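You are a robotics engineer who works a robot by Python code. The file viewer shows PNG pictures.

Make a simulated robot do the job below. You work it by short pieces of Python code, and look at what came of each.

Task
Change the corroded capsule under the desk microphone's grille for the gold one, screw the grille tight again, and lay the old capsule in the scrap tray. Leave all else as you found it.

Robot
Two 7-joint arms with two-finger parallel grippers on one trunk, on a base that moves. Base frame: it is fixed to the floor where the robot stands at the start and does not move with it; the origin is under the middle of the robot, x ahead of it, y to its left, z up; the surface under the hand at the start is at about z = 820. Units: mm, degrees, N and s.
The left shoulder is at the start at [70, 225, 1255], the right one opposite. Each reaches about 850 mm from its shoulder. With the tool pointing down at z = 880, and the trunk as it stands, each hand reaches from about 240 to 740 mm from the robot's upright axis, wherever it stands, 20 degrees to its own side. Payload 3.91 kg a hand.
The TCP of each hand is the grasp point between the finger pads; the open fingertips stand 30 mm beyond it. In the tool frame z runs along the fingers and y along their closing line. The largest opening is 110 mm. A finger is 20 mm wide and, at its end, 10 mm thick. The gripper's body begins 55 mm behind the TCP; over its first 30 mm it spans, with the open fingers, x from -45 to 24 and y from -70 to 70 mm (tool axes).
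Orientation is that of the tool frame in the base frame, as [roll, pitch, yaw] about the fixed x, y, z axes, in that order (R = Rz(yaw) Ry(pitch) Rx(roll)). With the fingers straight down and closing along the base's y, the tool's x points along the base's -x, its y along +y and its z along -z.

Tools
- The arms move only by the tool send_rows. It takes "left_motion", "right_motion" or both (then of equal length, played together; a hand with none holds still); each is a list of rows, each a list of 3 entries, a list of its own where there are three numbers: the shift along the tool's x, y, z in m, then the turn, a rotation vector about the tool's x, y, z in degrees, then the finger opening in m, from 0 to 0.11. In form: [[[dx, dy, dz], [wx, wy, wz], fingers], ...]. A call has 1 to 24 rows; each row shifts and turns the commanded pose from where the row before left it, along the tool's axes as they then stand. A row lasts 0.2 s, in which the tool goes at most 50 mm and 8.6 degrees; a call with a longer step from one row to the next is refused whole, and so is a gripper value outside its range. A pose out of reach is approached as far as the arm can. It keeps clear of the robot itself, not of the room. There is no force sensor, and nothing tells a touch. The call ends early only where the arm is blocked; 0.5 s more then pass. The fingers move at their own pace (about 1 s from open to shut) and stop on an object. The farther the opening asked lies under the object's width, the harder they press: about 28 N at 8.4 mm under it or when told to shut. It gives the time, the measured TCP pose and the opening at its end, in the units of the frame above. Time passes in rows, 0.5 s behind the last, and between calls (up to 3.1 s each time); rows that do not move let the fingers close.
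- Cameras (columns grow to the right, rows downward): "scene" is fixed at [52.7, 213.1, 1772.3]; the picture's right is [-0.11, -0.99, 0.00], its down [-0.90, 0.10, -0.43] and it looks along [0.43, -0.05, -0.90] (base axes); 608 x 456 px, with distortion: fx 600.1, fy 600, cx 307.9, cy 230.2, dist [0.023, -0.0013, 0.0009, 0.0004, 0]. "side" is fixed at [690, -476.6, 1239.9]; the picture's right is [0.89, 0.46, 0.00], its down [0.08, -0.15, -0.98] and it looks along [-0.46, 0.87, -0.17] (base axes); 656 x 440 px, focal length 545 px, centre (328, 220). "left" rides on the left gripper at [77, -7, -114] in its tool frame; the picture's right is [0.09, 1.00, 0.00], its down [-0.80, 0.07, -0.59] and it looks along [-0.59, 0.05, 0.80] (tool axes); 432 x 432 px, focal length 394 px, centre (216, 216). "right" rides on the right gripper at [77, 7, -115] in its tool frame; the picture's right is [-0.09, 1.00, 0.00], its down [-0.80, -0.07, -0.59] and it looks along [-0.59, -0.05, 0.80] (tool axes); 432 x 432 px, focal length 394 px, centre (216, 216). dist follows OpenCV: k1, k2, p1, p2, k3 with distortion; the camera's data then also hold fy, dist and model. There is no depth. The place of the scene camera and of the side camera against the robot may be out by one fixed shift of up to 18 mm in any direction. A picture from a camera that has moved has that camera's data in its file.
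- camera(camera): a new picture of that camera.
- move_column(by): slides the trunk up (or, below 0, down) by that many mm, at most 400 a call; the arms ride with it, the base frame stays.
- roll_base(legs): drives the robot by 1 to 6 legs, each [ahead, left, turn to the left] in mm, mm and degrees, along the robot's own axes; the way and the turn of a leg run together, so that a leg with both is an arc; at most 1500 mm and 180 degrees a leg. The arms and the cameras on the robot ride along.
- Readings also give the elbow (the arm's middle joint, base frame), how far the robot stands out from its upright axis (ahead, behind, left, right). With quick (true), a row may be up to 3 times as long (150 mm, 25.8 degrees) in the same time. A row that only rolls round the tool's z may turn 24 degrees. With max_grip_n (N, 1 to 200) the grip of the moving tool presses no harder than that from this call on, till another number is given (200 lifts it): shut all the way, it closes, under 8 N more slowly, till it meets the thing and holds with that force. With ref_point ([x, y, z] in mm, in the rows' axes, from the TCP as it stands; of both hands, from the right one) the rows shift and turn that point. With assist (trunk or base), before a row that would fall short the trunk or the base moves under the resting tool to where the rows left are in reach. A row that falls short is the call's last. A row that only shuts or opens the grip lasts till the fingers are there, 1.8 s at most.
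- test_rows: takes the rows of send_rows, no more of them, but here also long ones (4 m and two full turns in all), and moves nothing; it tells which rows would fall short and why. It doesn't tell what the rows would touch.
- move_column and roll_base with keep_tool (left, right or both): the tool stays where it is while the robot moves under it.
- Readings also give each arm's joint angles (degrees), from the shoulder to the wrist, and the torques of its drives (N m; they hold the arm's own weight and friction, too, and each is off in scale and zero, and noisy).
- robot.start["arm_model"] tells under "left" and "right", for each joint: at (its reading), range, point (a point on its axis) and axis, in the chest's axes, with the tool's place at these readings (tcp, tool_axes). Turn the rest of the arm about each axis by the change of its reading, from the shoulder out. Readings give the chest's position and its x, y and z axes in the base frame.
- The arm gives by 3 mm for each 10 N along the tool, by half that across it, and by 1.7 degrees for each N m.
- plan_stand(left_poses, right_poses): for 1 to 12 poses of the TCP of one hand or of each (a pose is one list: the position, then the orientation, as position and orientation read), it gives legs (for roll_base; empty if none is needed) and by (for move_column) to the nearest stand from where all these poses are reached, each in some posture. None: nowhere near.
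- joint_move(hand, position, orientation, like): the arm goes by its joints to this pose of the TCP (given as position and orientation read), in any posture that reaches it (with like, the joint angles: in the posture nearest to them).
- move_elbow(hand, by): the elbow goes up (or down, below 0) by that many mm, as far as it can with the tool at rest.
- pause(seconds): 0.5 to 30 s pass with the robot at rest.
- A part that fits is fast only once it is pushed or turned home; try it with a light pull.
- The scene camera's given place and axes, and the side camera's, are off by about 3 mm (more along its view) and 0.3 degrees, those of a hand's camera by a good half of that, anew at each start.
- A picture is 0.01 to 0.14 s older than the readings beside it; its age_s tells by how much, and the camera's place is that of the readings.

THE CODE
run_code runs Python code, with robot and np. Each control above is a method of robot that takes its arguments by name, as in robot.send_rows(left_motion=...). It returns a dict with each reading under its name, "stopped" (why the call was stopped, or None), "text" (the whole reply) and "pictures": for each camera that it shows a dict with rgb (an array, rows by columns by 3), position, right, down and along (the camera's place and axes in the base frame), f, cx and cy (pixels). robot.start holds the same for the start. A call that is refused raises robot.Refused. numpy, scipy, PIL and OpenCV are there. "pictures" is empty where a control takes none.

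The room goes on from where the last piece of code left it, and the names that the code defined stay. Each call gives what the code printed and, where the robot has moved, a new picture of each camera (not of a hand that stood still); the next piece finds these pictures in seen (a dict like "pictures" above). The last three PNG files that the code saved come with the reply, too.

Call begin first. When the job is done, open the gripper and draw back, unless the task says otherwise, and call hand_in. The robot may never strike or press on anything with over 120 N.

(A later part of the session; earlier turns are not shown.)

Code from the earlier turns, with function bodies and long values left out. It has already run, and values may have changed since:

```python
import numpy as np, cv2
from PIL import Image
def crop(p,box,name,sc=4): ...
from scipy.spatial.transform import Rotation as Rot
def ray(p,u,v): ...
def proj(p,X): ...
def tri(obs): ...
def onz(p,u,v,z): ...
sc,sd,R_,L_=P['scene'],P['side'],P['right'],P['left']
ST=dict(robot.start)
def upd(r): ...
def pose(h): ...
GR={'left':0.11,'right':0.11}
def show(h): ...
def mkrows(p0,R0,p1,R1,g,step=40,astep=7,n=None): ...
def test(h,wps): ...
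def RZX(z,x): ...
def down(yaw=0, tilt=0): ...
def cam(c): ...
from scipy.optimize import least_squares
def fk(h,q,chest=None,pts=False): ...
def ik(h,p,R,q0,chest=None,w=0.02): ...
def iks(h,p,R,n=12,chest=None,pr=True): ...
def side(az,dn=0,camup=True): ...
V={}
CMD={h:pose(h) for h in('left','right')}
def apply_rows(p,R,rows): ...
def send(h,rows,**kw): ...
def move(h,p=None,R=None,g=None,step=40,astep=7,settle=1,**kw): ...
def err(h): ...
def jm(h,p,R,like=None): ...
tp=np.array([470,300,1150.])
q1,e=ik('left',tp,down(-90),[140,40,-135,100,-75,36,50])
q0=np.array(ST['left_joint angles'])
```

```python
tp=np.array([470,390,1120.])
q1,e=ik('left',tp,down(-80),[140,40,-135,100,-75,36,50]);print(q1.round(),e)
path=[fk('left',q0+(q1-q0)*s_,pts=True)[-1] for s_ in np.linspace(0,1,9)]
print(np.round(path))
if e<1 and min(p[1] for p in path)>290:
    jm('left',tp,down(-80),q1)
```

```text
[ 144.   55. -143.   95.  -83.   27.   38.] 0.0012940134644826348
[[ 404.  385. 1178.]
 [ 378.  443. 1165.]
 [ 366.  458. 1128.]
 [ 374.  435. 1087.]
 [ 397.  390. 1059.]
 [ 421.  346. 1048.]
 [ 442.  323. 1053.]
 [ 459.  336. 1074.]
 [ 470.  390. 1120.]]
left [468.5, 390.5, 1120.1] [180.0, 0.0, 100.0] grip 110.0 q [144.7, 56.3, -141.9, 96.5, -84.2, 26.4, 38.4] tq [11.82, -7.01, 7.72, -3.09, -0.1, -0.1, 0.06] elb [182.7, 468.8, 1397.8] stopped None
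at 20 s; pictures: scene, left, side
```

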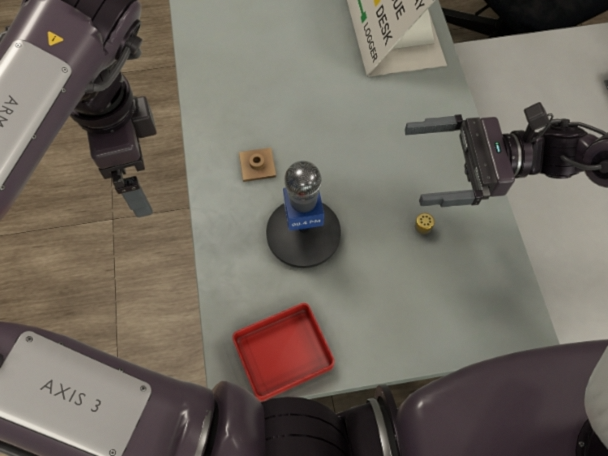

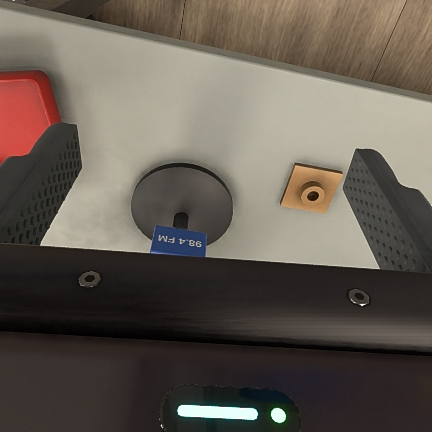

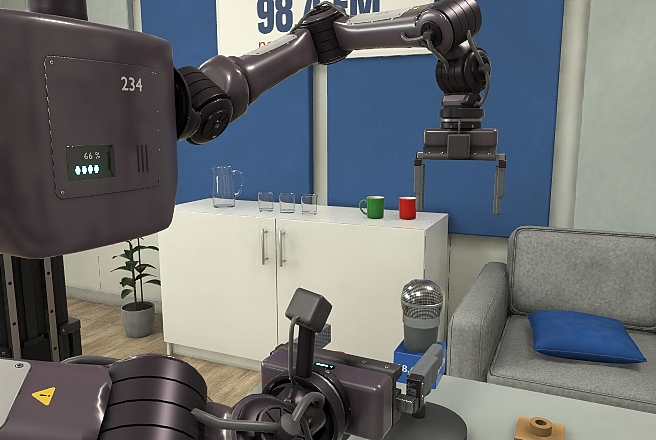

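```python
V['l1']=seen['left']
move('left',[490,200,1120],down(-90),settle=3);show('left');err('left')
V['l2']=cam('left')
crop(V['l2'],(100,0,340,250),'a.png')
for yw in (0,-180,-270,-300):
    test('left',[([490,168,1110],down(-90)),([490,168,1110],down((yw-90)/2)),([490,168,1110],down(yw))])
```

```text
left [491.2, 201.0, 1119.0] [-179.9, -0.3, 90.1] grip 110.0 q [133.8, 35.4, -126.7, 101.4, -75.0, 31.8, 59.0] tq [13.25, -1.99, 7.03, -4.44, 0.04, -0.09, 0.03] elb [262.1, 386.7, 1428.1] stopped None
left meas-cmd [ 1.2  1.  -1. ] [0.3 0.1 0.1]
5 every row is in reach
5 every row is in reach
8 every row is in reach
9 every row is in reach
at 23 s; pictures: scene, right, left, side, a.png
```

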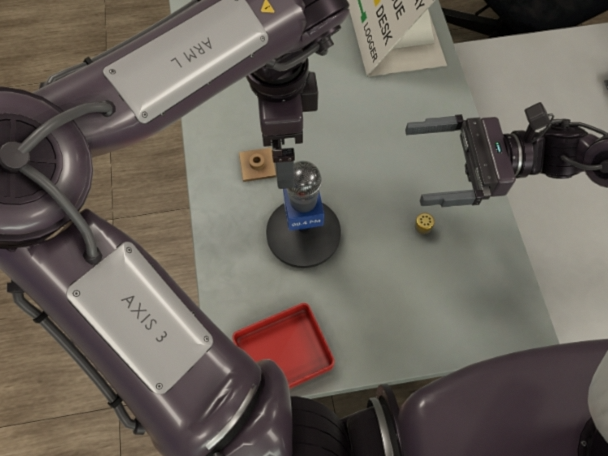

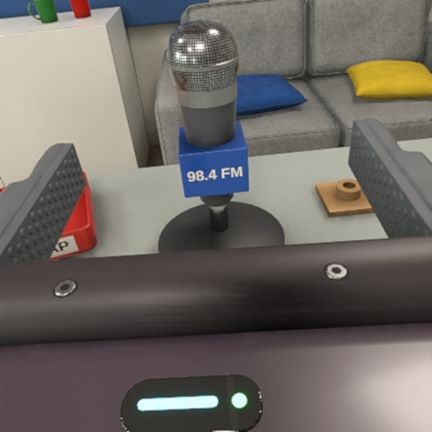

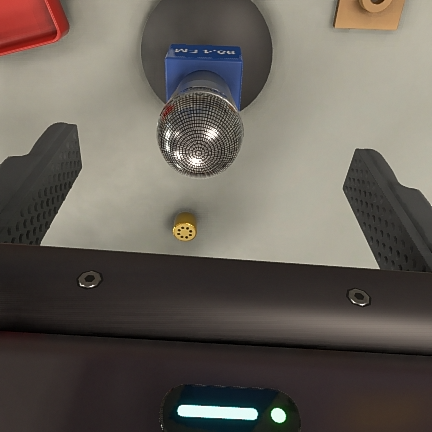

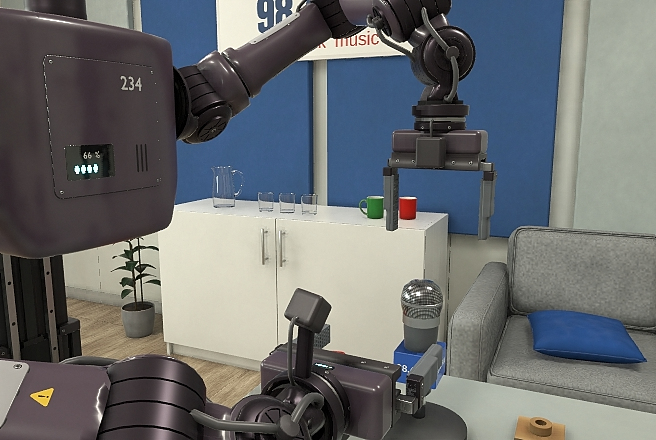

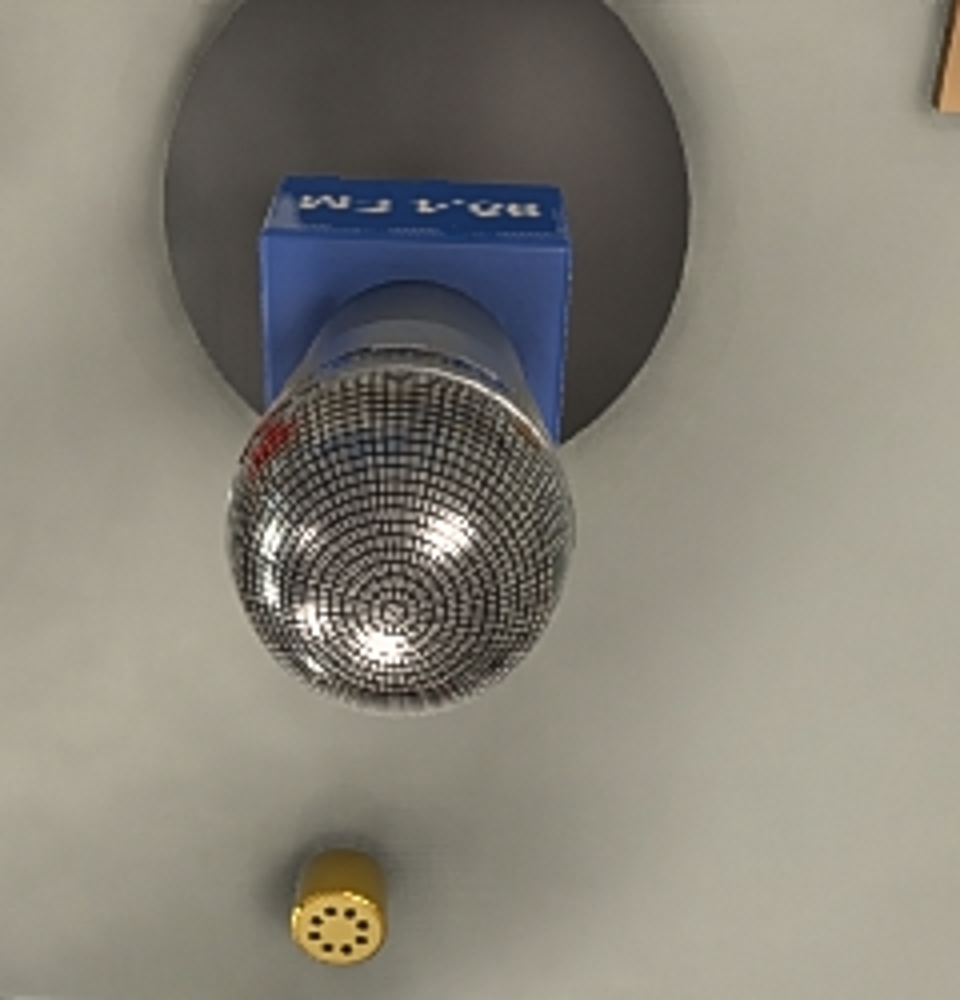

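```python
def yawto(h,y0,y1,p=None,g=None,astep=20,settle=2,dz=0):
    # roll about the tool z (tool pointing down); +yaw = ccw from above = negative about tool z
    n=max(1,int(np.ceil(abs(y1-y0)/astep)))
    if g is None:g=GR[h]
    rows=[[[0,0,-dz/n/1000],[0,0,-(y1-y0)/n],g] for i in range(n)]+[[[0,0,0],[0,0,0],g]]*settle
    return send(h,rows)
move('left',[488,166,1100],down(-90))
yawto('left',-90,0);err('left');V['y0']=cam('left');show('left')
yawto('left',0,-90);err('left');V['y90']=cam('left')
yawto('left',-90,-180);err('left');V['y180']=cam('left')
yawto('left',-180,-270);err('left');V['y270']=cam('left');show('left')
def mosaic(items,name,sc=4,cols=2):
    ims=[Image.fromarray(np.asarray(p['rgb']).astype('uint8')).crop(b) for p,b in items]
    ims=[i.resize((i.width*sc,i.height*sc),Image.BICUBIC) for i in ims]
    w=max(i.width for i in ims);h=max(i.height for i in ims);rows=(len(ims)+cols-1)//cols
    M=Image.new('RGB',(w*cols,h*rows))
    for k,i in enumerate(ims):M.paste(i,((k%cols)*w,(k//cols)*h))
    M.save(name)
mosaic([(V[k],(140,40,265,165)) for k in('y0','y90','y180','y270')],'a.png')
```

```text
left meas-cmd [-0.7 -0.9  0. ] [0.1 0.1 0.4]
left [487.3, 165.1, 1100.0] [179.9, -0.1, -179.6] grip 110.0 q [127.6, 33.2, -120.6, 101.7, -75.7, 28.2, 154.1] tq [13.39, -1.36, 7.28, -3.62, -0.03, 0.09, -0.02] elb [281.0, 374.6, 1410.7] stopped None
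left meas-cmd [ 1.  -0.3 -0.9] [ 0.2  0.2 -0.3]
left meas-cmd [ 0.7 -0.5 -0.8] [ 0.   0.2 -0.1]
left meas-cmd [ 0.   0.2 -0.7] [ 0.3 -0.  -0.3]
left [488.0, 166.2, 1099.3] [180.0, 0.3, -90.3] grip 110.0 q [133.6, 30.1, -129.1, 103.2, -67.9, 32.3, -113.8] tq [13.55, -2.07, 6.65, -4.65, 0.01, -0.01, 0.04] elb [272.7, 362.1, 1434.3] stopped None
at 30 s; pictures: scene, left, side, a.png
```

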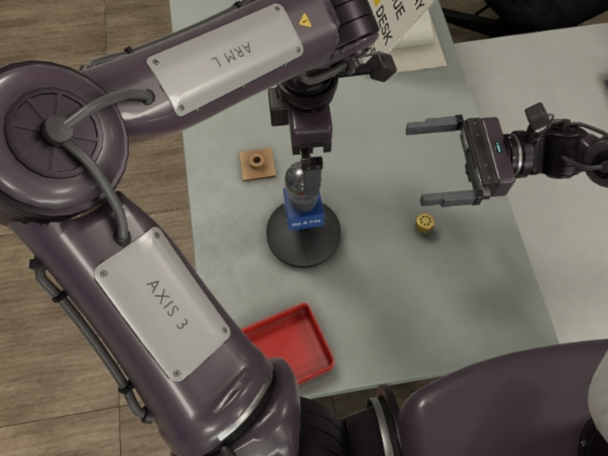

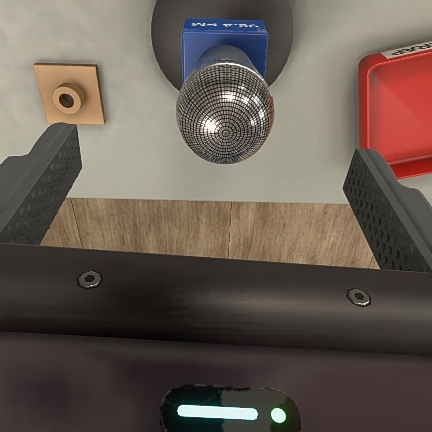

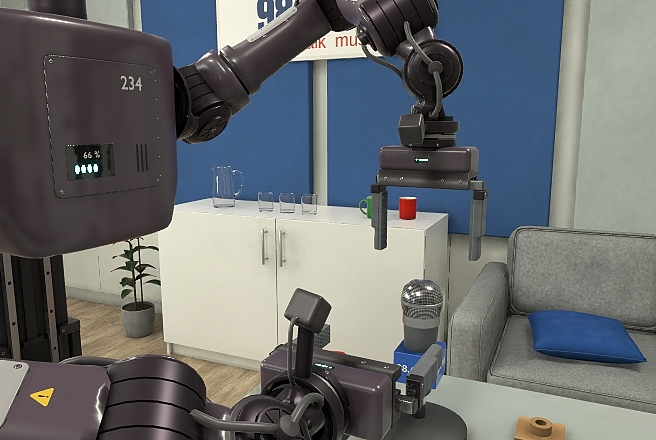

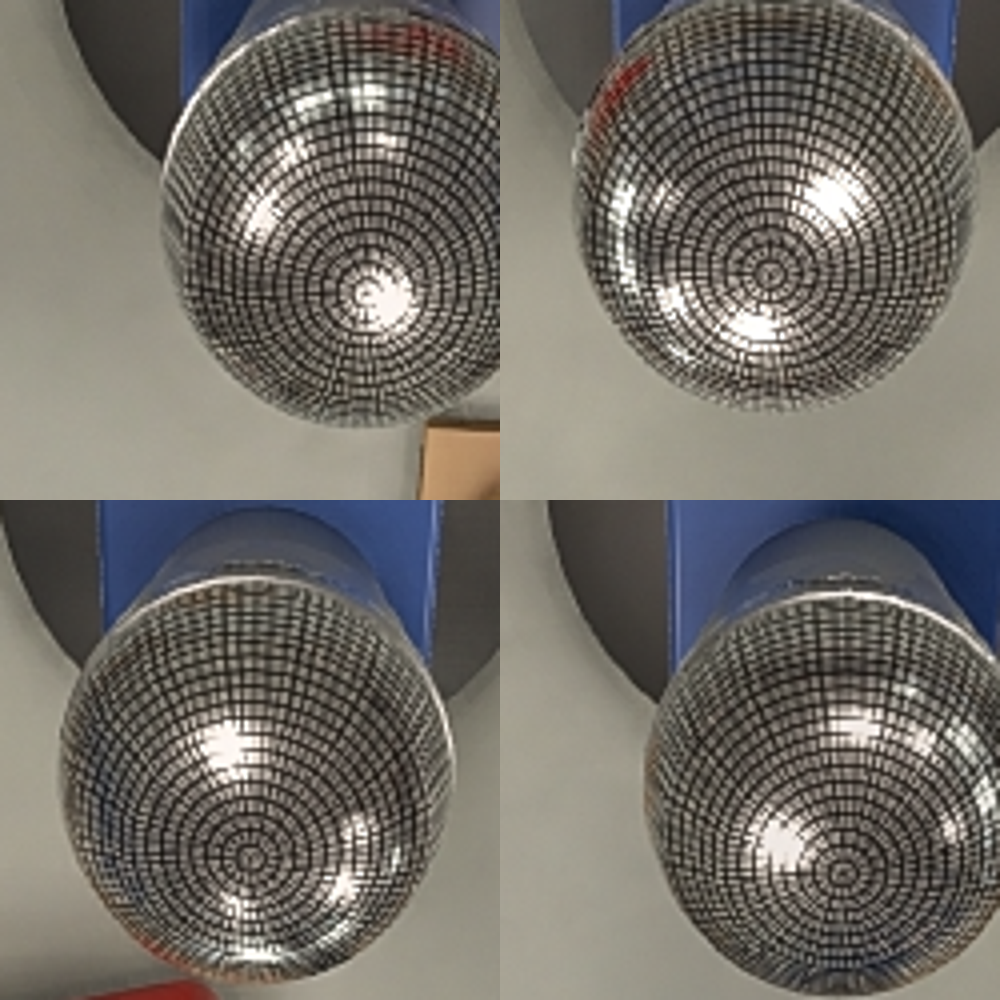

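```python
obs=[(V['y0'],140+367/4,40+294/4),(V['y90'],140+270/4,40+273/4),(V['y180'],140+250/4,40+357/4),(V['y270'],140+344/4,40+374/4)]
pole=tri(obs);print(pole)
for p,u,v in obs: print(proj(p,pole[0])[0]-[u,v])
print(tri(obs+[(V['l2'],100+395/4,612/4)]))
print('gold',tri([(V['r2'],100+519/4,667/4),(R_,170+132/4,86/4),(V['r3'],100+527/4,527/4),(V['l2'],100+338/4,930/4)]))
mosaic([(V[k],(140,0,300,100)) for k in('y0','y90','y180','y270')],'a.png')
crop(V['r1'],(90,0,260,210),'b.png',5)
```

```text
(array([ 483.1,  172.6, 1031.6]), [0.5, 0.5, 0.2, 0.6])
[-0.09572105 -1.0004012 ]
[-0.67232725  0.76975616]
[-0.35521674 -0.23489152]
[-1.1952725   0.37486109]
(array([ 483.5,  172.8, 1031. ]), [0.4, 0.1, 0.8, 1.0, 1.5])
gold (array([471.2, -32. , 851.8]), [1.7, 4.3, 1.3, 3.0])
at 30 s; pictures: a.png, b.png
```

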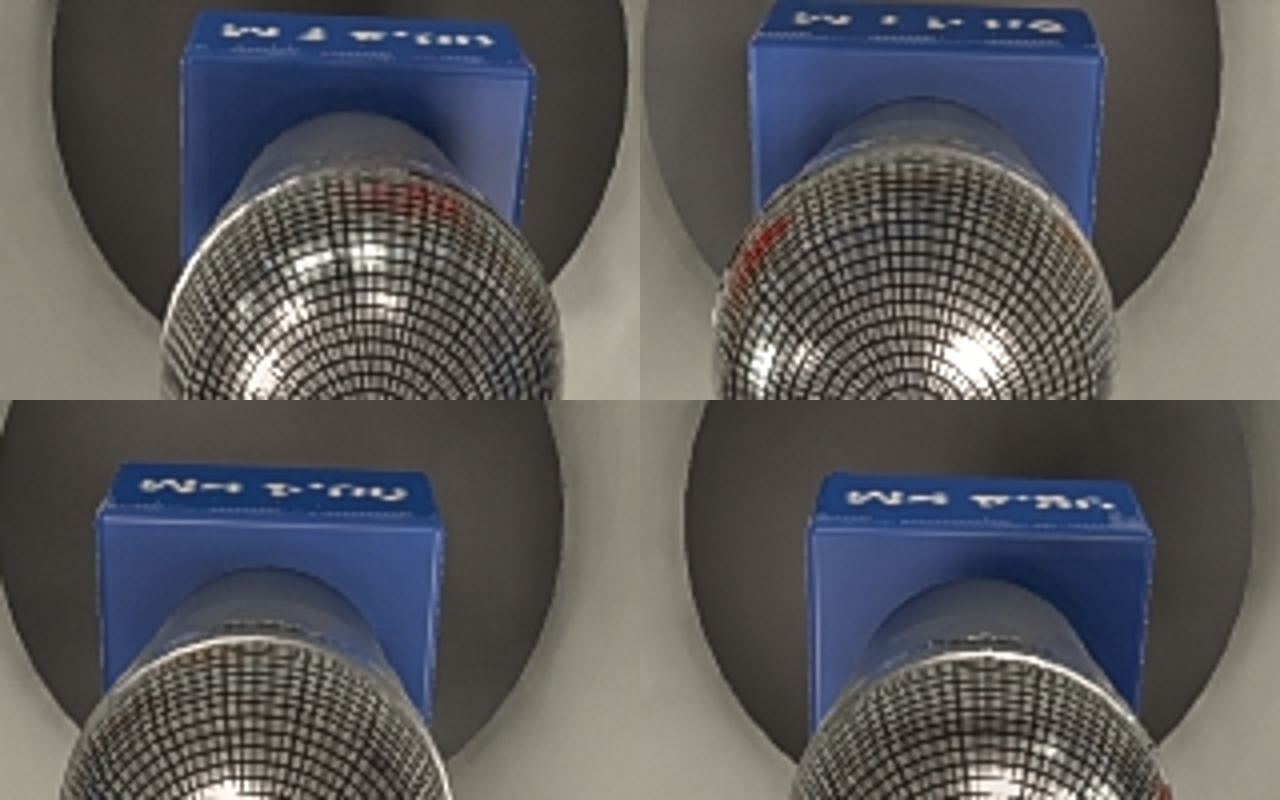

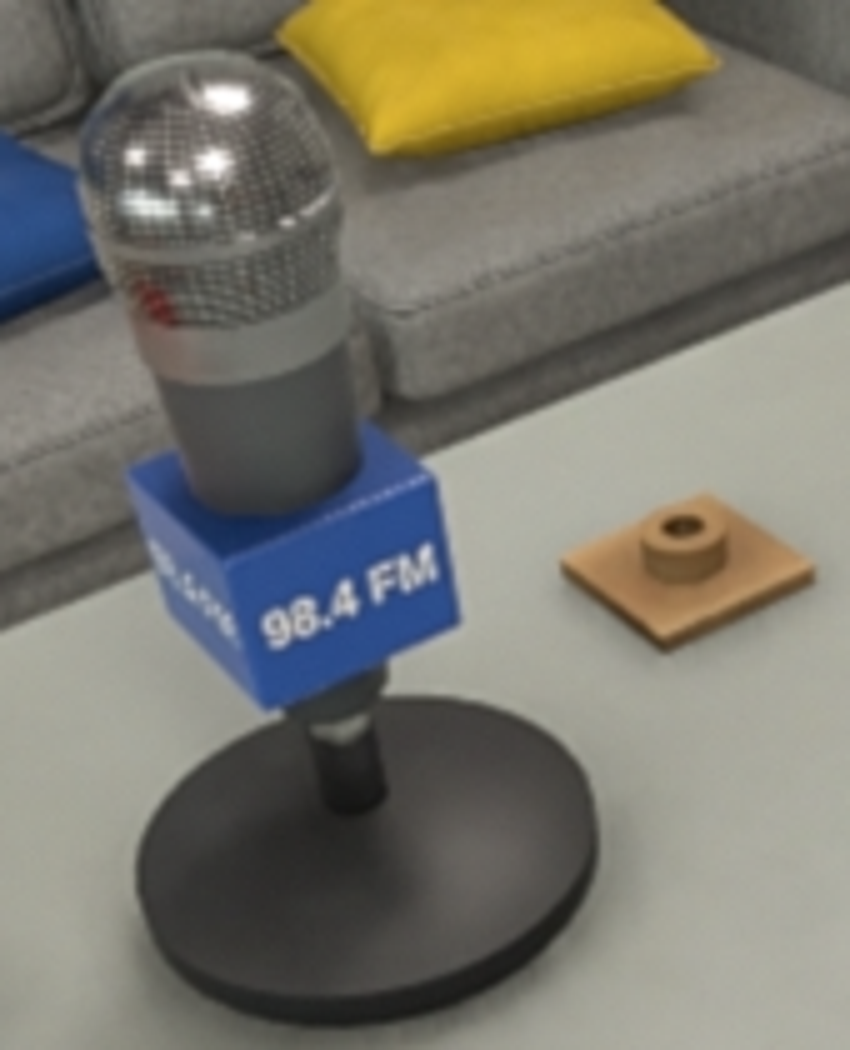

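```python
V['r0']=R_;V['l0']=L_
OB=[ # view, point, u, v
('y0','mm',140+183/4,55/4),('y0','mp',140+535/4,66/4),('y90','mp',140+109/4,42/4),('y90','pp',140+467/4,53/4),
('y180','pp',140+97/4,113/4),('y180','pm',140+444/4,123/4),('y270','pm',140+169/4,125/4),('y270','mm',140+514/4,135/4),
('l2','mp',100+260/4,232/4),('l2','pp',100+573/4,243/4),
('r4','mm',100+316/4,622/4),('r4','pm',100+592/4,592/4),('r4','mp',100+318/4,510/4),('r4','pp',100+561/4,485/4),
('r1','mm',90+228/5,562/5),('r1','pm',90+437/5,477/5),('r1','mp',90+129/5,470/5),
('r4','bmm',100+339/4,790/4),('r4','bpm',100+598/4,764/4),('r1','bmm',90+263/5,711/5),('r1','bpm',90+462/5,621/5),
('r3','bmm',100+90/4,148/4),('r3','bpm',100+284/4,114/4),('r2','bmm',100+12/4,124/4),('r2','bpm',100+237/4,64/4),
('y0','pole',140+367/4,40+294/4),('y90','pole',140+270/4,40+273/4),('y180','pole',140+250/4,40+357/4),('y270','pole',140+344/4,40+374/4),('l2','pole',100+395/4,612/4),
('r2','gold',100+519/4,667/4),('r0','gold',170+132/4,86/4),('r3','gold',100+527/4,527/4),('l2','gold',100+338/4,930/4),
('r2','hole',100+484/4,134/4),('r0','hole',170+870/4,451/4),('l0','hole',95.5,185.5),('r3','hole',100+502/4,232/4),('r1','hole',90+683/5,526/5),('l1','hole',313,197),('y270','hole',66.5,101),('r4','hole',349,186)]
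def corr(p,c):
    A=np.stack([p['right'],p['down'],p['along']],1)
    A2=A@Rot.from_rotvec(c[3:],degrees=True).as_matrix()
    q=dict(p);q['position']=np.array(p['position'])+A@c[:3];q['right'],q['down'],q['along']=A2.T;return q
def bundle(OB):
    names=sorted({o[1] for o in OB});vs=sorted({o[0] for o in OB})
    X0=np.array([tri([(V[v],u,w) for v,n,u,w in OB if n==m])[0] for m in names])
    def f(x):
        cl,cr=x[:6],x[6:12];X=x[12:12+3*len(names)].reshape(-1,3);dv=x[12+3*len(names):].reshape(-1,6);r=[]
        C={v:corr(V[v],(cr if v[0]=='r' else cl)+dv[i]) for i,v in enumerate(vs)}
        for v,n,u,w in OB: r+=list((proj(C[v],X[names.index(n)])[0]-[u,w])/0.5)
        sg=np.array([1.7]*3+[0.2]*3)
        return np.r_[r,cl/sg,cr/sg,(dv/np.array([.4]*3+[.08]*3)).ravel()]
    r=least_squares(f,np.r_[np.zeros(12),X0.ravel(),np.zeros(6*len(vs))])
    x=r.x;print('cl',x[:6].round(2),'cr',x[6:12].round(2),'rms',np.sqrt(np.mean(r.fun[:2*len(OB)]**2))*.5)
    dv=x[12+3*len(names):].reshape(-1,6)
    for v,d in zip(vs,dv):print(v,d.round(2))
    return x[:6],x[6:12],dict(zip(names,x[12:12+3*len(names)].reshape(-1,3)))
CL,CR,PT=bundle(OB)
for k,v in PT.items():print(k,v.round(1))
print(np.mean([PT[k] for k in('mm','mp','pp','pm')],0))
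for a,b in(('mm','pm'),('mp','pp'),('mm','mp'),('pm','pp')):
    d=PT[b]-PT[a];print(np.linalg.norm(d).round(1),np.degrees(np.arctan2(d[1],d[0])).round(1))
```

```text
cl [-0.02 -0.31  1.18 -0.07 -0.13 -0.18] cr [ 0.46  1.72 -0.11 -0.17  0.13 -0.03] rms 0.2053611419552459
l0 [-0.15  0.05 -0.04 -0.02 -0.06 -0.01]
l1 [ 0.05 -0.18 -0.02  0.06  0.02 -0.01]
l2 [-0.54  0.44  0.04 -0.1  -0.05 -0.04]
r0 [-0.01  0.11  0.03 -0.05 -0.    0.01]
r1 [ 0.12 -0.09 -0.03  0.02  0.03  0.01]
r2 [-0.01  0.22  0.14 -0.09  0.01  0.01]
r3 [-0.29 -0.06 -0.03  0.05 -0.08 -0.02]
r4 [ 0.21 -0.08 -0.11  0.04  0.07 -0.01]
y0 [ 0.38 -0.22 -0.01  0.01  0.04  0.01]
y180 [ 0.15 -0.23 -0.02  0.03  0.01  0.02]
y270 [-0.1   0.1   0.12 -0.01  0.    0.02]
y90 [ 0.22  0.03  0.01  0.01  0.02 -0.01]
bmm [456.8 145.6 901.7]
bpm [512.2 148.9 901.5]
gold [471.8 -33.  850.3]
hole [629.1 241.3 838.9]
mm [457.6 143.6 942.6]
mp [454.2 198.2 942.2]
pm [512.2 146.8 942.5]
pole [ 483.3  172.7 1031.8]
pp [509.2 201.5 942.5]
[483.29802745 172.54419508 942.46443504]
54.7 3.3
55.1 3.4
54.7 93.6
54.8 93.2
at 30 s; pictures: none, as the robot has not moved
```

```python
def C(p,h): return corr(p,CL if h=='left' else CR)
def rz(p,u,v,ax):
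    # closest approach of pixel ray to a vertical axis: radius, z  (for silhouette points)
    o,d=ray(p,u,v);t=((np.array(ax)-o[:2])@d[:2])/(d[:2]@d[:2]);X=o+t*d
    return round(float(np.linalg.norm(X[:2]-ax)),1),round(float(X[2]),1)
def front(p,u,v,ax,rad):
    o,d=ray(p,u,v);a=d[:2]@d[:2];oc=o[:2]-ax;b=2*oc@d[:2];c=oc@oc-rad**2
    t=(-b-np.sqrt(b*b-4*a*c))/(2*a);return round(float((o+t*d)[2]),1)
AX=np.array([483.3,172.6]);p=C(V['r4'],'right')
for n,u,v in[('bandL',270,225),('bandR',555,205),('collarL',308,370),('collarR',549,355),('bodyL',328,440),('bodyR',545,420),('bodyL2',342,540),('bodyR2',542,530)]:print(n,rz(p,100+u/4,v/4,AX))
for n,u,v,r_ in[('band',415,277,27),('collar top',425,368,24),('collar bot',430,433,24)]:print(n,front(p,100+u/4,v/4,AX,r_))
G=PT['gold'][:2];p=C(V['r3'],'right')
print(rz(p,100+451/4,560/4,G),rz(p,100+608/4,560/4,G),front(p,100+538/4,680/4,G,14),front(p,100+538/4,686/4,G,4.5))
p=C(V['r2'],'right')
print(rz(p,100+434/4,690/4,G),rz(p,100+609/4,690/4,G),front(p,100+528/4,832/4,G,14))
print('base',rz(C(V['r3'],'right'),100+414/4,385/4,AX),front(C(V['r3'],'right'),100+195/4,492/4,AX,62))
H=PT['hole'][:2]
print('holder', tri([(C(V['r2'],'right'),100+465/4,242/4),(C(V['r1'],'right'),90+667/5,650/5),(C(V['r3'],'right'),100+483/4,315/4)]))
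crop(V['y270'],(20,50,120,150),'a.png',8)
p=C(V['y270'],'left')
```

```text
bandL (27.3, 1010.6)
bandR (25.4, 1009.1)
collarL (24.2, 983.2)
collarR (22.9, 981.4)
bodyL (22.2, 968.7)
bodyR (21.5, 968.5)
bodyL2 (22.1, 947.1)
bodyR2 (19.6, 944.9)
band 1005.8
collar top 988.8
collar bot 976.7
(13.9, 844.8) (15.8, 842.4) 824.9 818.7
(14.5, 848.4) (14.9, 845.6) 826.7
base (64.2, 823.4) 819.2
holder (array([603. , 211.5, 819.8]), [1.0, 0.4, 1.0])
at 30 s; pictures: a.png
```

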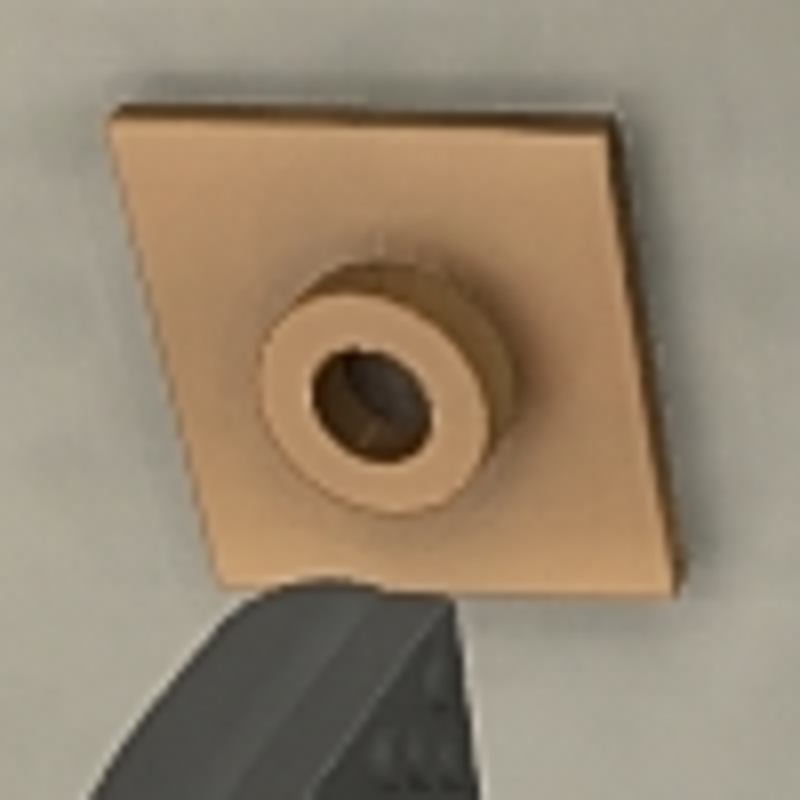

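```python
RH=side(93.3,6);zh=RH.apply([0,0,1])
PH=np.array([483.3,172.6,926])-10*zh
test('right',[(PH-80*zh,RH),(PH,RH)])
move('right',PH-80*zh,RH,step=30,settle=2);err('right');show('right')
V['r5']=cam('right')
```

```text
2 every row is in reach
right meas-cmd [2.8 0.2 0.5] [ 0.2  -0.06 -0.6 ]
right [491.3, 83.4, 935.9] [179.3, -84.2, 93.4] grip 110.1 q [50.3, 29.7, -79.8, 77.9, -20.0, 39.4, -138.3] tq [16.41, 1.31, 6.87, 5.28, 1.12, 0.67, 0.06] elb [281.5, -357.8, 1091.3] stopped None
at 31 s; pictures: scene, right, side
```

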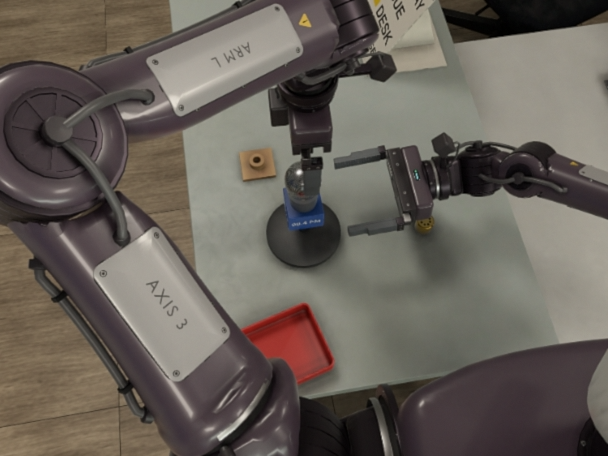

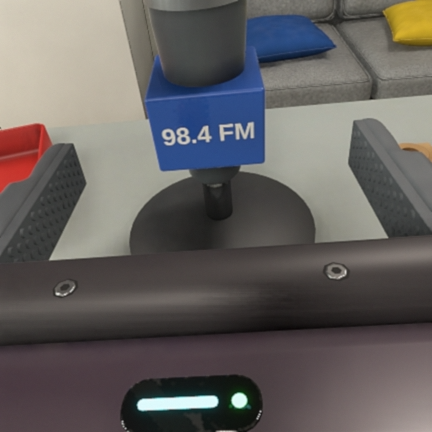

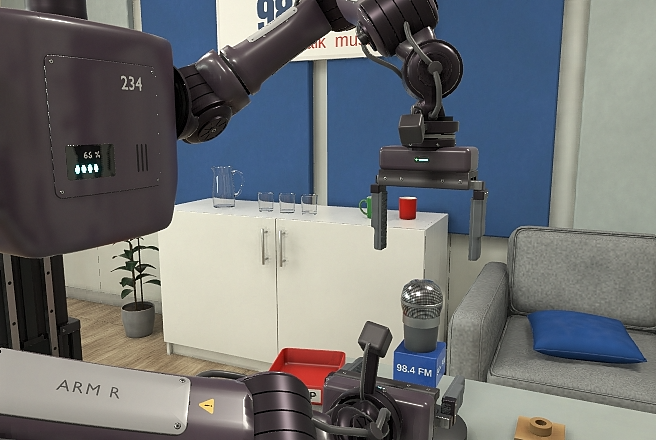

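```python
def goto(h,p,R=None,g=None,step=30,it=2,tol=0.4,**kw):
    p=np.array(p,float)
    pm,Rm=pose(h)
    if R is None:R=Rm
    off=CMD[h][0]-pm
    if np.linalg.norm(off)>4: off=off*0
    r=move(h,p+off,R,g,step=step,settle=2,**kw)
    for i in range(it):
        if r['stopped']:break
        pm,Rm=pose(h);e=p-pm;er=(R*Rm.inv())
        if np.linalg.norm(e)<tol and np.degrees(er.magnitude())<0.3:break
        r=move(h,CMD[h][0]+e*0.8,Rot.from_rotvec(er.as_rotvec()*0.7)*CMD[h][1],settle=2)
    pm,Rm=pose(h);print(h,'at',pm,'err',(pm-p).round(1),np.degrees((Rm*R.inv()).as_rotvec()).round(2),'grip',ST[h+'_grip_width'])
    return r
goto('right',PH,RH,g=0.085,step=20)
V['r6']=cam('right')
p=C(V['r6'],'right');print(proj(p,[PT['mm'],PT['pm'],PT['bmm'],PT['bpm']]))
```

```text
right at [482.9 163.  927.8] err [-1.   0.3  0.8] [-0.    0.06  0.1 ] grip 85.0
[[122.71148627 191.65355554]
 [310.3408583  177.52601077]
 [149.08570587 274.80184619]
 [301.13279269 265.06658777]]
at 35 s; pictures: scene, right, side
```

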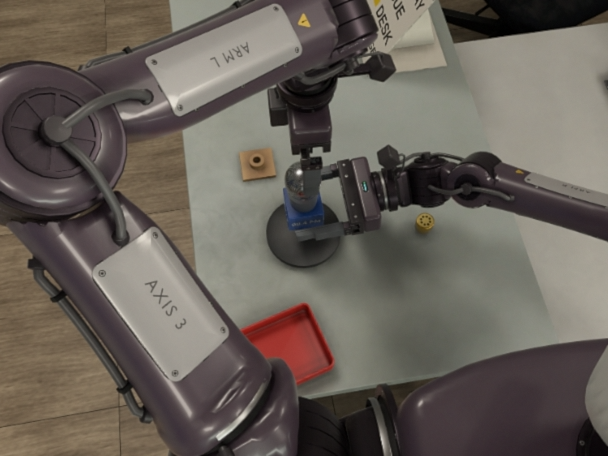

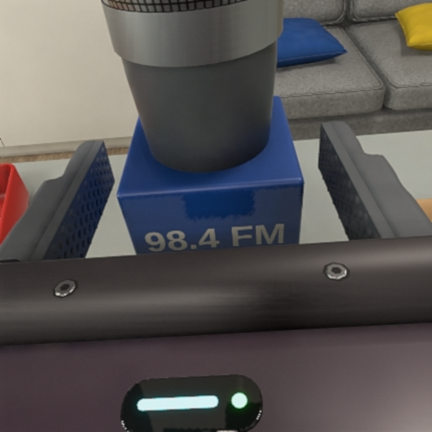

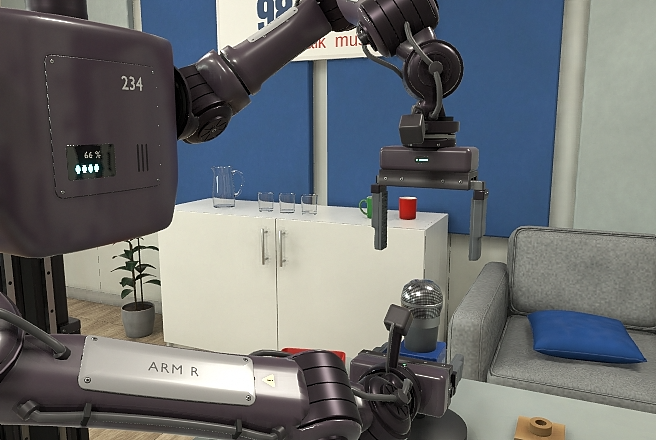

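```python
def grip(h,g,n=2,**kw):
    r=send(h,[[[0,0,0],[0,0,0],g]]*(1+n),**kw);show(h);return r
grip('right',0.060)
grip('right',0.040)
err('right')
V['r7']=cam('right');V['h270']=cam('left')
mosaic([(V['y270'],(160,40,290,170)),(V['h270'],(160,40,290,170))],'a.png')
print(V['y270']['position'],V['h270']['position']);show('left')
```

```text
right [483.1, 162.7, 928.0] [176.5, -84.0, 96.9] grip 60.3 q [50.5, 18.0, -81.7, 71.0, -17.9, 34.9, -138.4] tq [16.88, -1.31, 6.38, 5.49, 1.17, 0.7, -0.02] elb [294.7, -300.2, 1076.7] stopped None
right [483.9, 162.2, 928.4] [177.7, -84.0, 95.8] grip 56.0 q [50.5, 18.1, -81.7, 71.0, -18.0, 34.9, -138.3] tq [16.91, -1.46, 6.04, 5.66, 1.06, 0.78, -0.02] elb [294.7, -300.2, 1076.7] stopped None
right meas-cmd [2.4 0.5 2.1] [ 0.16 -0.2   0.07]
[ 494.3   88.2 1213.8] [ 496.    90.  1213.1]
left [487.9, 167.8, 1100.1] [179.9, 0.1, -90.1] grip 110.0 q [133.6, 30.1, -129.1, 103.2, -67.9, 32.3, -113.5] tq [13.54, -1.09, 6.8, -4.28, -0.01, 0.01, 0.05] elb [272.7, 362.1, 1434.3] stopped None
at 37 s; pictures: scene, right, side, a.png
```

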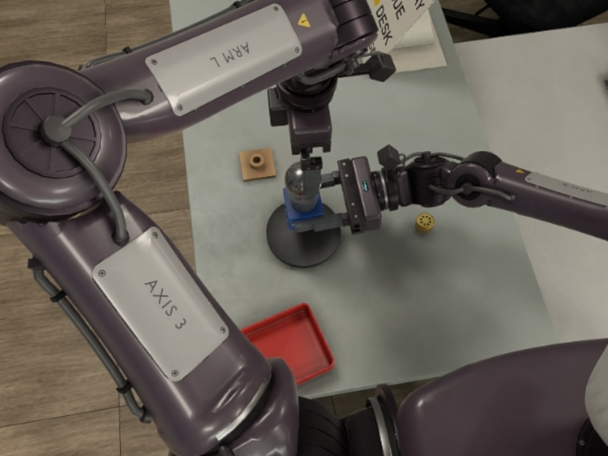

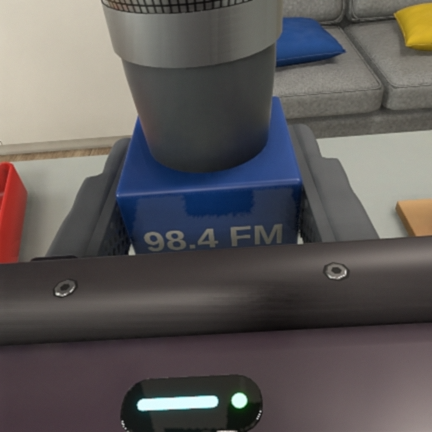

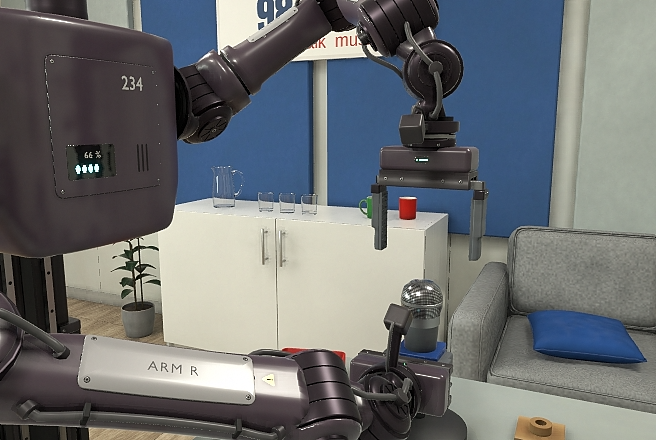

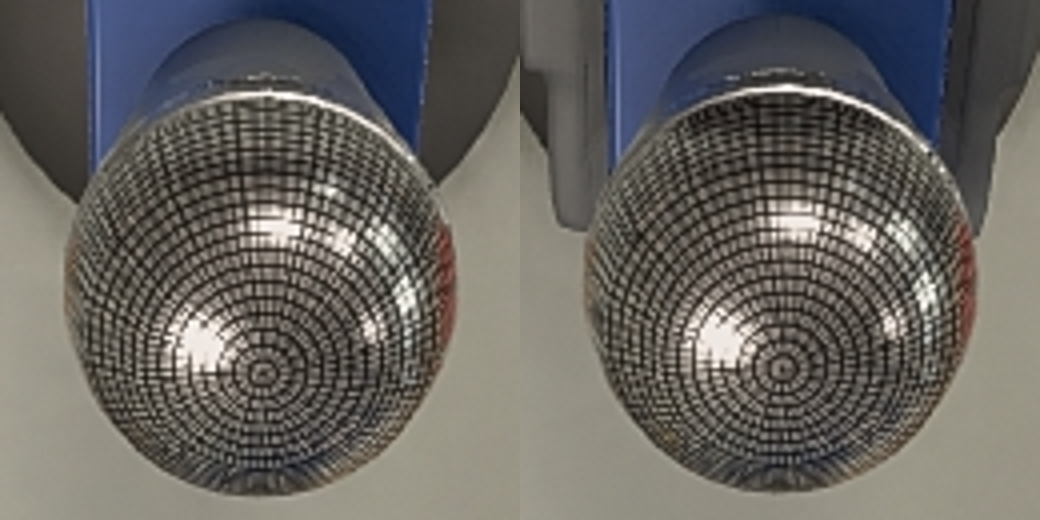

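```python
yawto('left',-270,-300,g=0.075)
move('left',[483.3,172.6,1060],down(-300),settle=2);err('left')
goto('left',[483.3,172.6,1014],down(-300),step=15,it=1,tol=1)
V['g0']=cam('left');print(CMD['left'][0]);show('left')
```

```text
left meas-cmd [-1.8  0.5  0. ] [0.19 0.12 0.  ]
left at [ 484.   172.1 1014.6] err [ 0.7 -0.5  0.6] [0.14 0.04 0.  ] grip 75.0
[ 484.46  172.34 1014.96]
left [484.0, 172.1, 1014.6] [179.9, 0.1, -120.0] grip 75.0 q [122.4, 32.4, -129.3, 104.6, -63.6, 20.8, -142.3] tq [13.81, -1.29, 7.06, -2.86, -0.04, -0.03, 0.0] elb [297.8, 370.6, 1392.8] stopped None
at 42 s; pictures: scene, left, side
```

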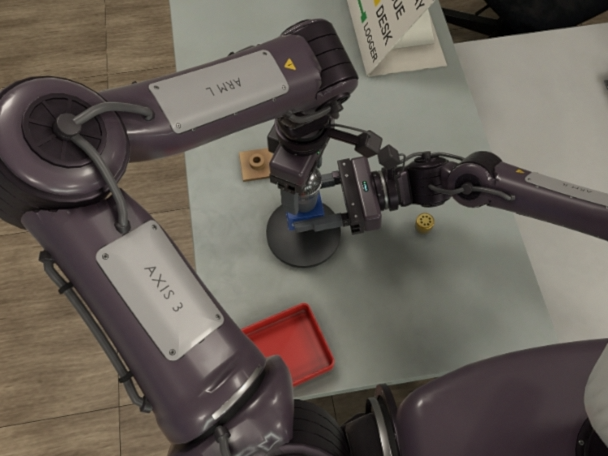

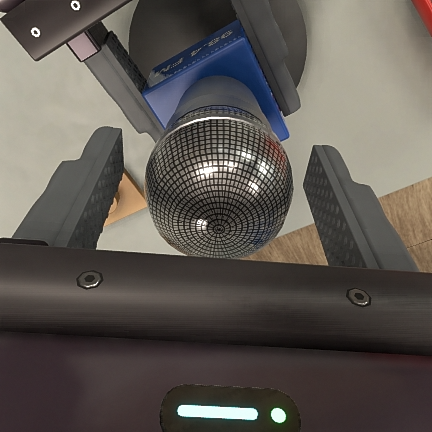

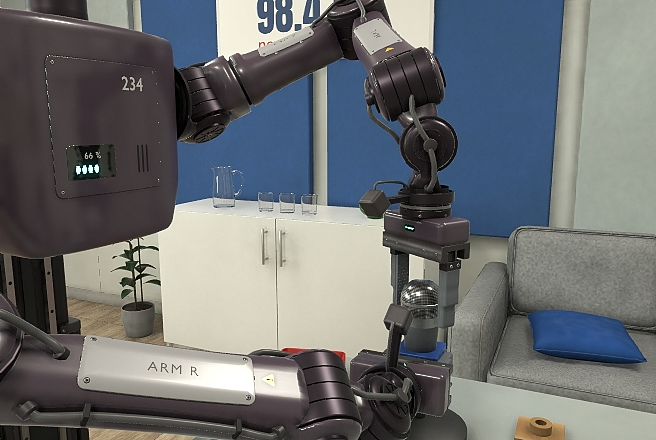

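```python
def camtool(p,h):
    pm,Rm=pose(h);q=dict(p)
    q['position']=Rm.inv().apply(p['position']-pm)
    for k in('right','down','along'):q[k]=Rm.inv().apply(p[k])
    return q
TL=camtool(V['g0'],'left');print({k:np.round(v,4) for k,v in TL.items() if k!='rgb'})
TLc=corr(TL,CL)
print('pole expected',proj(TLc,[[0,0,1014.6-1031.8]]))
crop(V['g0'],(90,100,350,280),'a.png')
```

```text
{'position': array([  76.161 ,   -6.9361, -115.2454]), 'right': array([8.88e-02, 9.96e-01, 2.00e-04]), 'down': array([-0.8012,  0.0716, -0.5943]), 'along': array([-0.5918,  0.0527,  0.8042]), 'f': np.float64(394.5), 'cx': np.float64(216.0), 'cy': np.float64(216.0), 'age_s': np.float64(0.028)}
pole expected [[217.44899818 226.9444629 ]]
at 42 s; pictures: a.png
```

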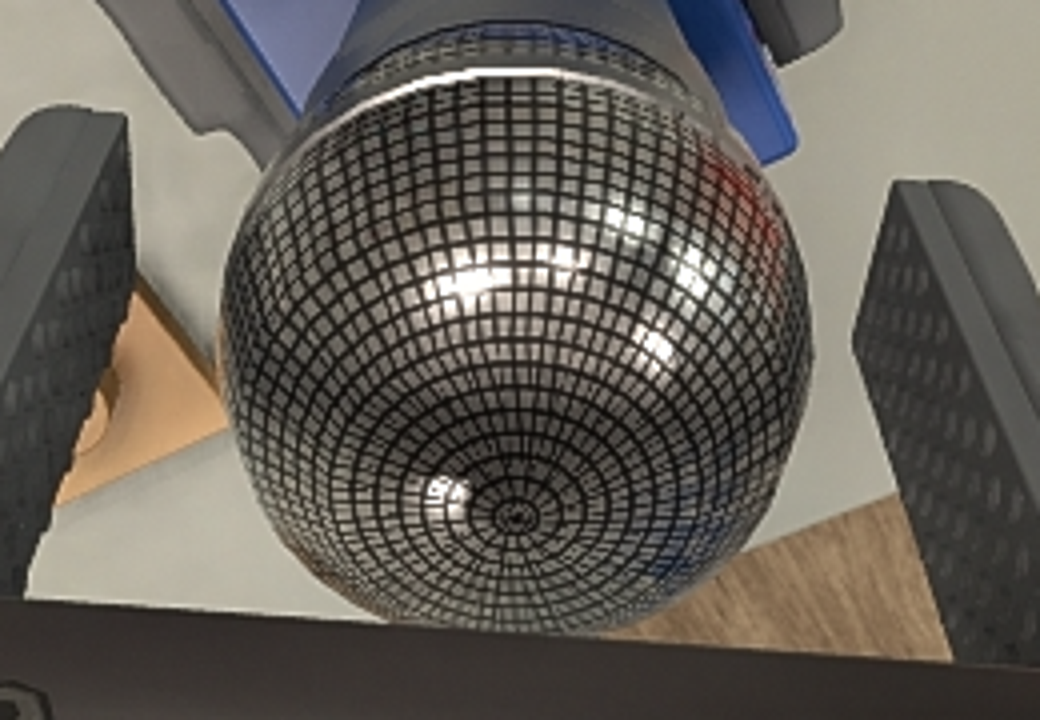

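```python
move('left',CMD['left'][0]+[-0.4,0.9,0],settle=2)
grip('left',0.058);grip('left',0.035)
V['g1']=cam('left');V['r8']=cam('right');show('right')
for i in range(4):
    yawto('left',0,10,astep=5,settle=0);show('left');err('left')
show('right')
V['g2']=cam('left');V['r9']=cam('right')
mosaic([(V['g1'],(90,40,350,280)),(V['g2'],(90,40,350,280)),(V['r8'],(70,0,330,240)),(V['r9'],(70,0,330,240))],'a.png',2)
```

```text
left [483.5, 172.2, 1015.3] [179.8, 0.0, -120.0] grip 58.1 q [122.3, 32.5, -129.4, 104.5, -63.6, 20.9, -142.5] tq [13.68, -1.76, 6.98, -2.86, -0.02, -0.02, -0.01] elb [296.6, 371.9, 1389.8] stopped None
left [484.2, 173.7, 1014.3] [-179.8, 0.1, -120.2] grip 52.4 q [122.4, 32.7, -129.3, 104.9, -63.4, 20.4, -142.3] tq [14.37, -1.72, 7.7, -3.17, 0.33, -0.27, 0.03] elb [298.0, 370.7, 1387.8] stopped None
right [483.9, 162.2, 928.4] [178.4, -83.9, 94.9] grip 56.0 q [50.5, 18.1, -81.6, 71.1, -18.0, 34.8, -138.2] tq [16.89, -1.58, 5.66, 5.77, 0.93, 0.84, -0.08] elb [295.8, -299.0, 1077.0] stopped None
left [484.0, 173.8, 1014.4] [-179.8, 0.1, -110.6] grip 52.4 q [121.4, 33.3, -127.9, 104.7, -64.7, 19.8, -133.3] tq [13.81, -1.22, 8.39, -3.68, 0.19, -0.17, 0.26] elb [298.5, 374.1, 1389.0] stopped None
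left meas-cmd [-0.1  0.6 -0.6] [ 0.1 -0.1 -0.6]
left [483.8, 173.8, 1014.4] [-179.8, 0.0, -100.2] grip 52.4 q [120.4, 34.0, -126.4, 104.5, -66.1, 19.1, -123.4] tq [14.31, -0.96, 8.19, -3.61, 0.16, -0.16, 0.17] elb [299.2, 374.0, 1382.0] stopped None
left meas-cmd [-0.3  0.6 -0.6] [ 0.04 -0.08 -0.2 ]
left [483.7, 173.8, 1014.4] [-179.8, 0.1, -90.0] grip 52.4 q [119.3, 34.4, -124.9, 104.2, -67.4, 18.5, -113.9] tq [13.66, -1.95, 7.96, -3.9, 0.52, -0.73, 0.05] elb [300.4, 380.7, 1378.5] stopped None
left meas-cmd [-0.4  0.6 -0.6] [ 0.17 -0.08  0.  ]
left [482.8, 173.9, 1015.2] [-179.8, 0.1, -79.9] grip 52.4 q [118.2, 34.9, -123.5, 103.9, -68.7, 17.8, -104.2] tq [13.49, -1.06, 7.81, -4.07, 0.54, -0.71, 0.05] elb [300.4, 385.2, 1368.0] stopped None
left meas-cmd [-1.3  0.7  0.2] [ 0.2  -0.06  0.1 ]
right [483.9, 162.2, 928.4] [178.5, -84.1, 94.8] grip 56.0 q [50.6, 18.1, -81.6, 70.9, -18.1, 35.0, -138.2] tq [16.8, -2.25, 5.48, 6.32, 0.76, 1.0, -0.09] elb [295.7, -299.3, 1076.2] stopped None
at 48 s; pictures: scene, left, side, a.png
```

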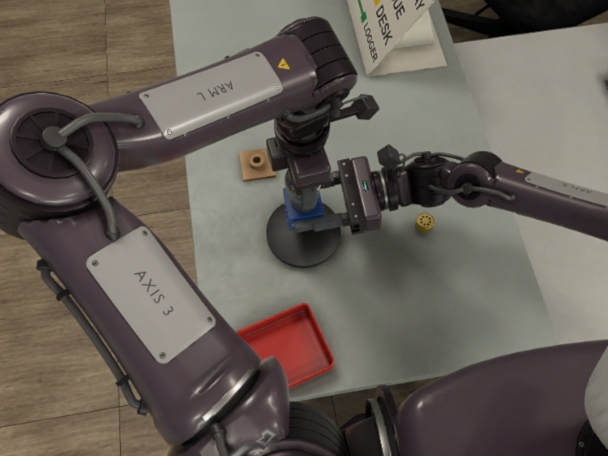

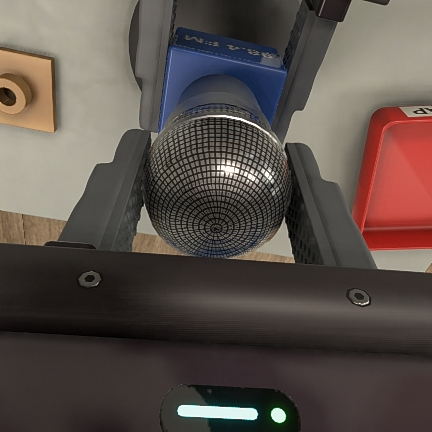

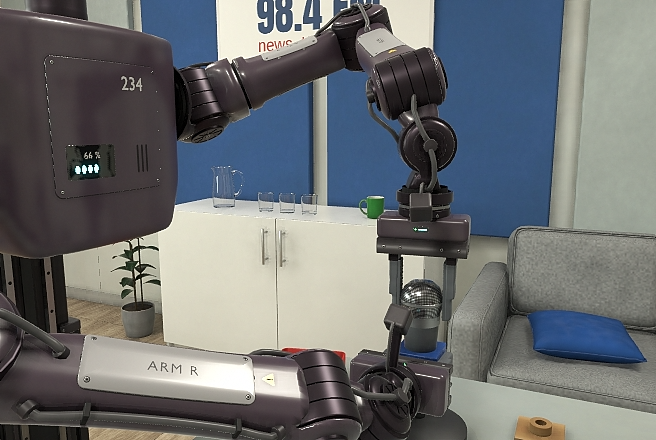

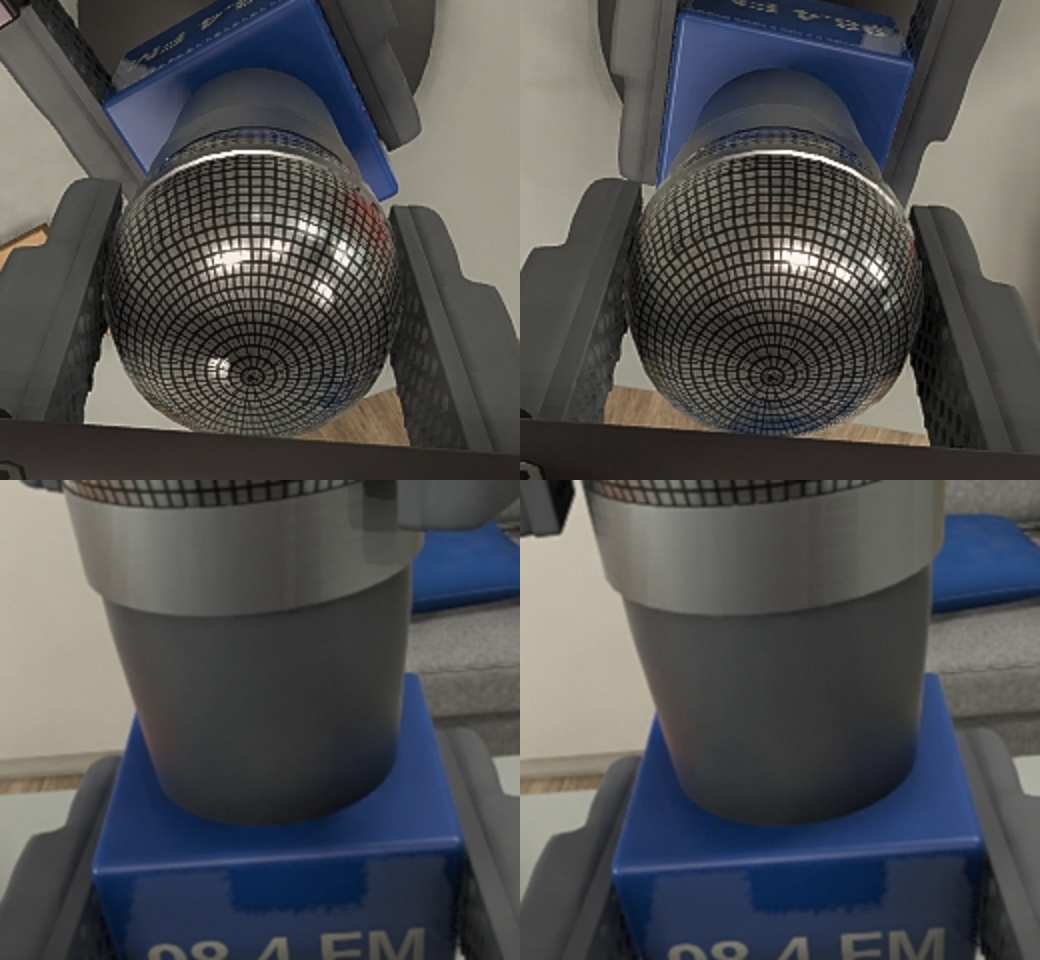

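```python
from scipy.ndimage import gaussian_filter1d
def edge(p,c0=185,c1=215,v0=30,v1=90):
    g=np.asarray(p['rgb']).astype(float).mean(2)[:,c0:c1].mean(1)
    d=-gaussian_filter1d(g,1.0,order=1);i=v0+np.argmax(d[v0:v1])
    a,b,c=d[i-1:i+2];return round(float(i+0.5+0.5*(a-c)/(a-2*b+c)),2)
print(edge(V['r6']),edge(V['r7']),edge(V['r8']),edge(V['r9']))
YAW=-260
for i in range(4):
    yawto('left',0,65,astep=11,settle=1,dz=0.3);YAW+=65
    p=cam('right');print(YAW,'edge',edge(p),ST['left_position'],ST['left_joint torques'],ST['right_joint torques'])
V['r10']=p;V['g3']=cam('left');show('left');print(CMD['left'][0])
mosaic([(V['r8'],(70,0,330,240)),(V['r10'],(70,0,330,240))],'a.png',2)
```

```text
65.23 66.3 66.15 65.93
-195 edge 65.17 [482.3, 172.7, 1016.0] [14.89, -0.35, 7.88, -4.12, 0.53, -1.57, 0.04] [16.94, -2.18, 5.45, 6.21, 0.73, 1.15, -0.11]
-130 edge 64.07 [482.5, 172.1, 1014.9] [14.0, 0.29, 7.04, -3.38, -0.12, -1.34, 0.06] [16.82, -1.65, 5.62, 5.84, 1.01, 1.3, -0.1]
-65 edge 63.23 [484.0, 171.2, 1016.2] [14.35, -0.03, 7.28, -3.5, -0.45, -0.9, 0.08] [17.06, -1.95, 5.56, 5.63, 0.85, 1.18, -0.1]
0 edge 48.36 [483.3, 172.2, 1016.3] [13.59, -0.09, 7.67, -3.01, -0.24, -0.6, 0.1] [16.58, -1.95, 5.69, 5.64, 0.99, 1.07, -0.14]
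left [483.3, 172.2, 1016.3] [-179.9, 0.3, 180.0] grip 52.4 q [112.5, 37.3, -115.9, 102.9, -74.3, 14.2, 153.5] tq [13.59, -0.09, 7.67, -3.01, -0.24, -0.6, 0.1] elb [305.2, 393.0, 1349.9] stopped None
[ 484.05746068  173.24146608 1016.15999642]
at 54 s; pictures: scene, left, side, a.png
```

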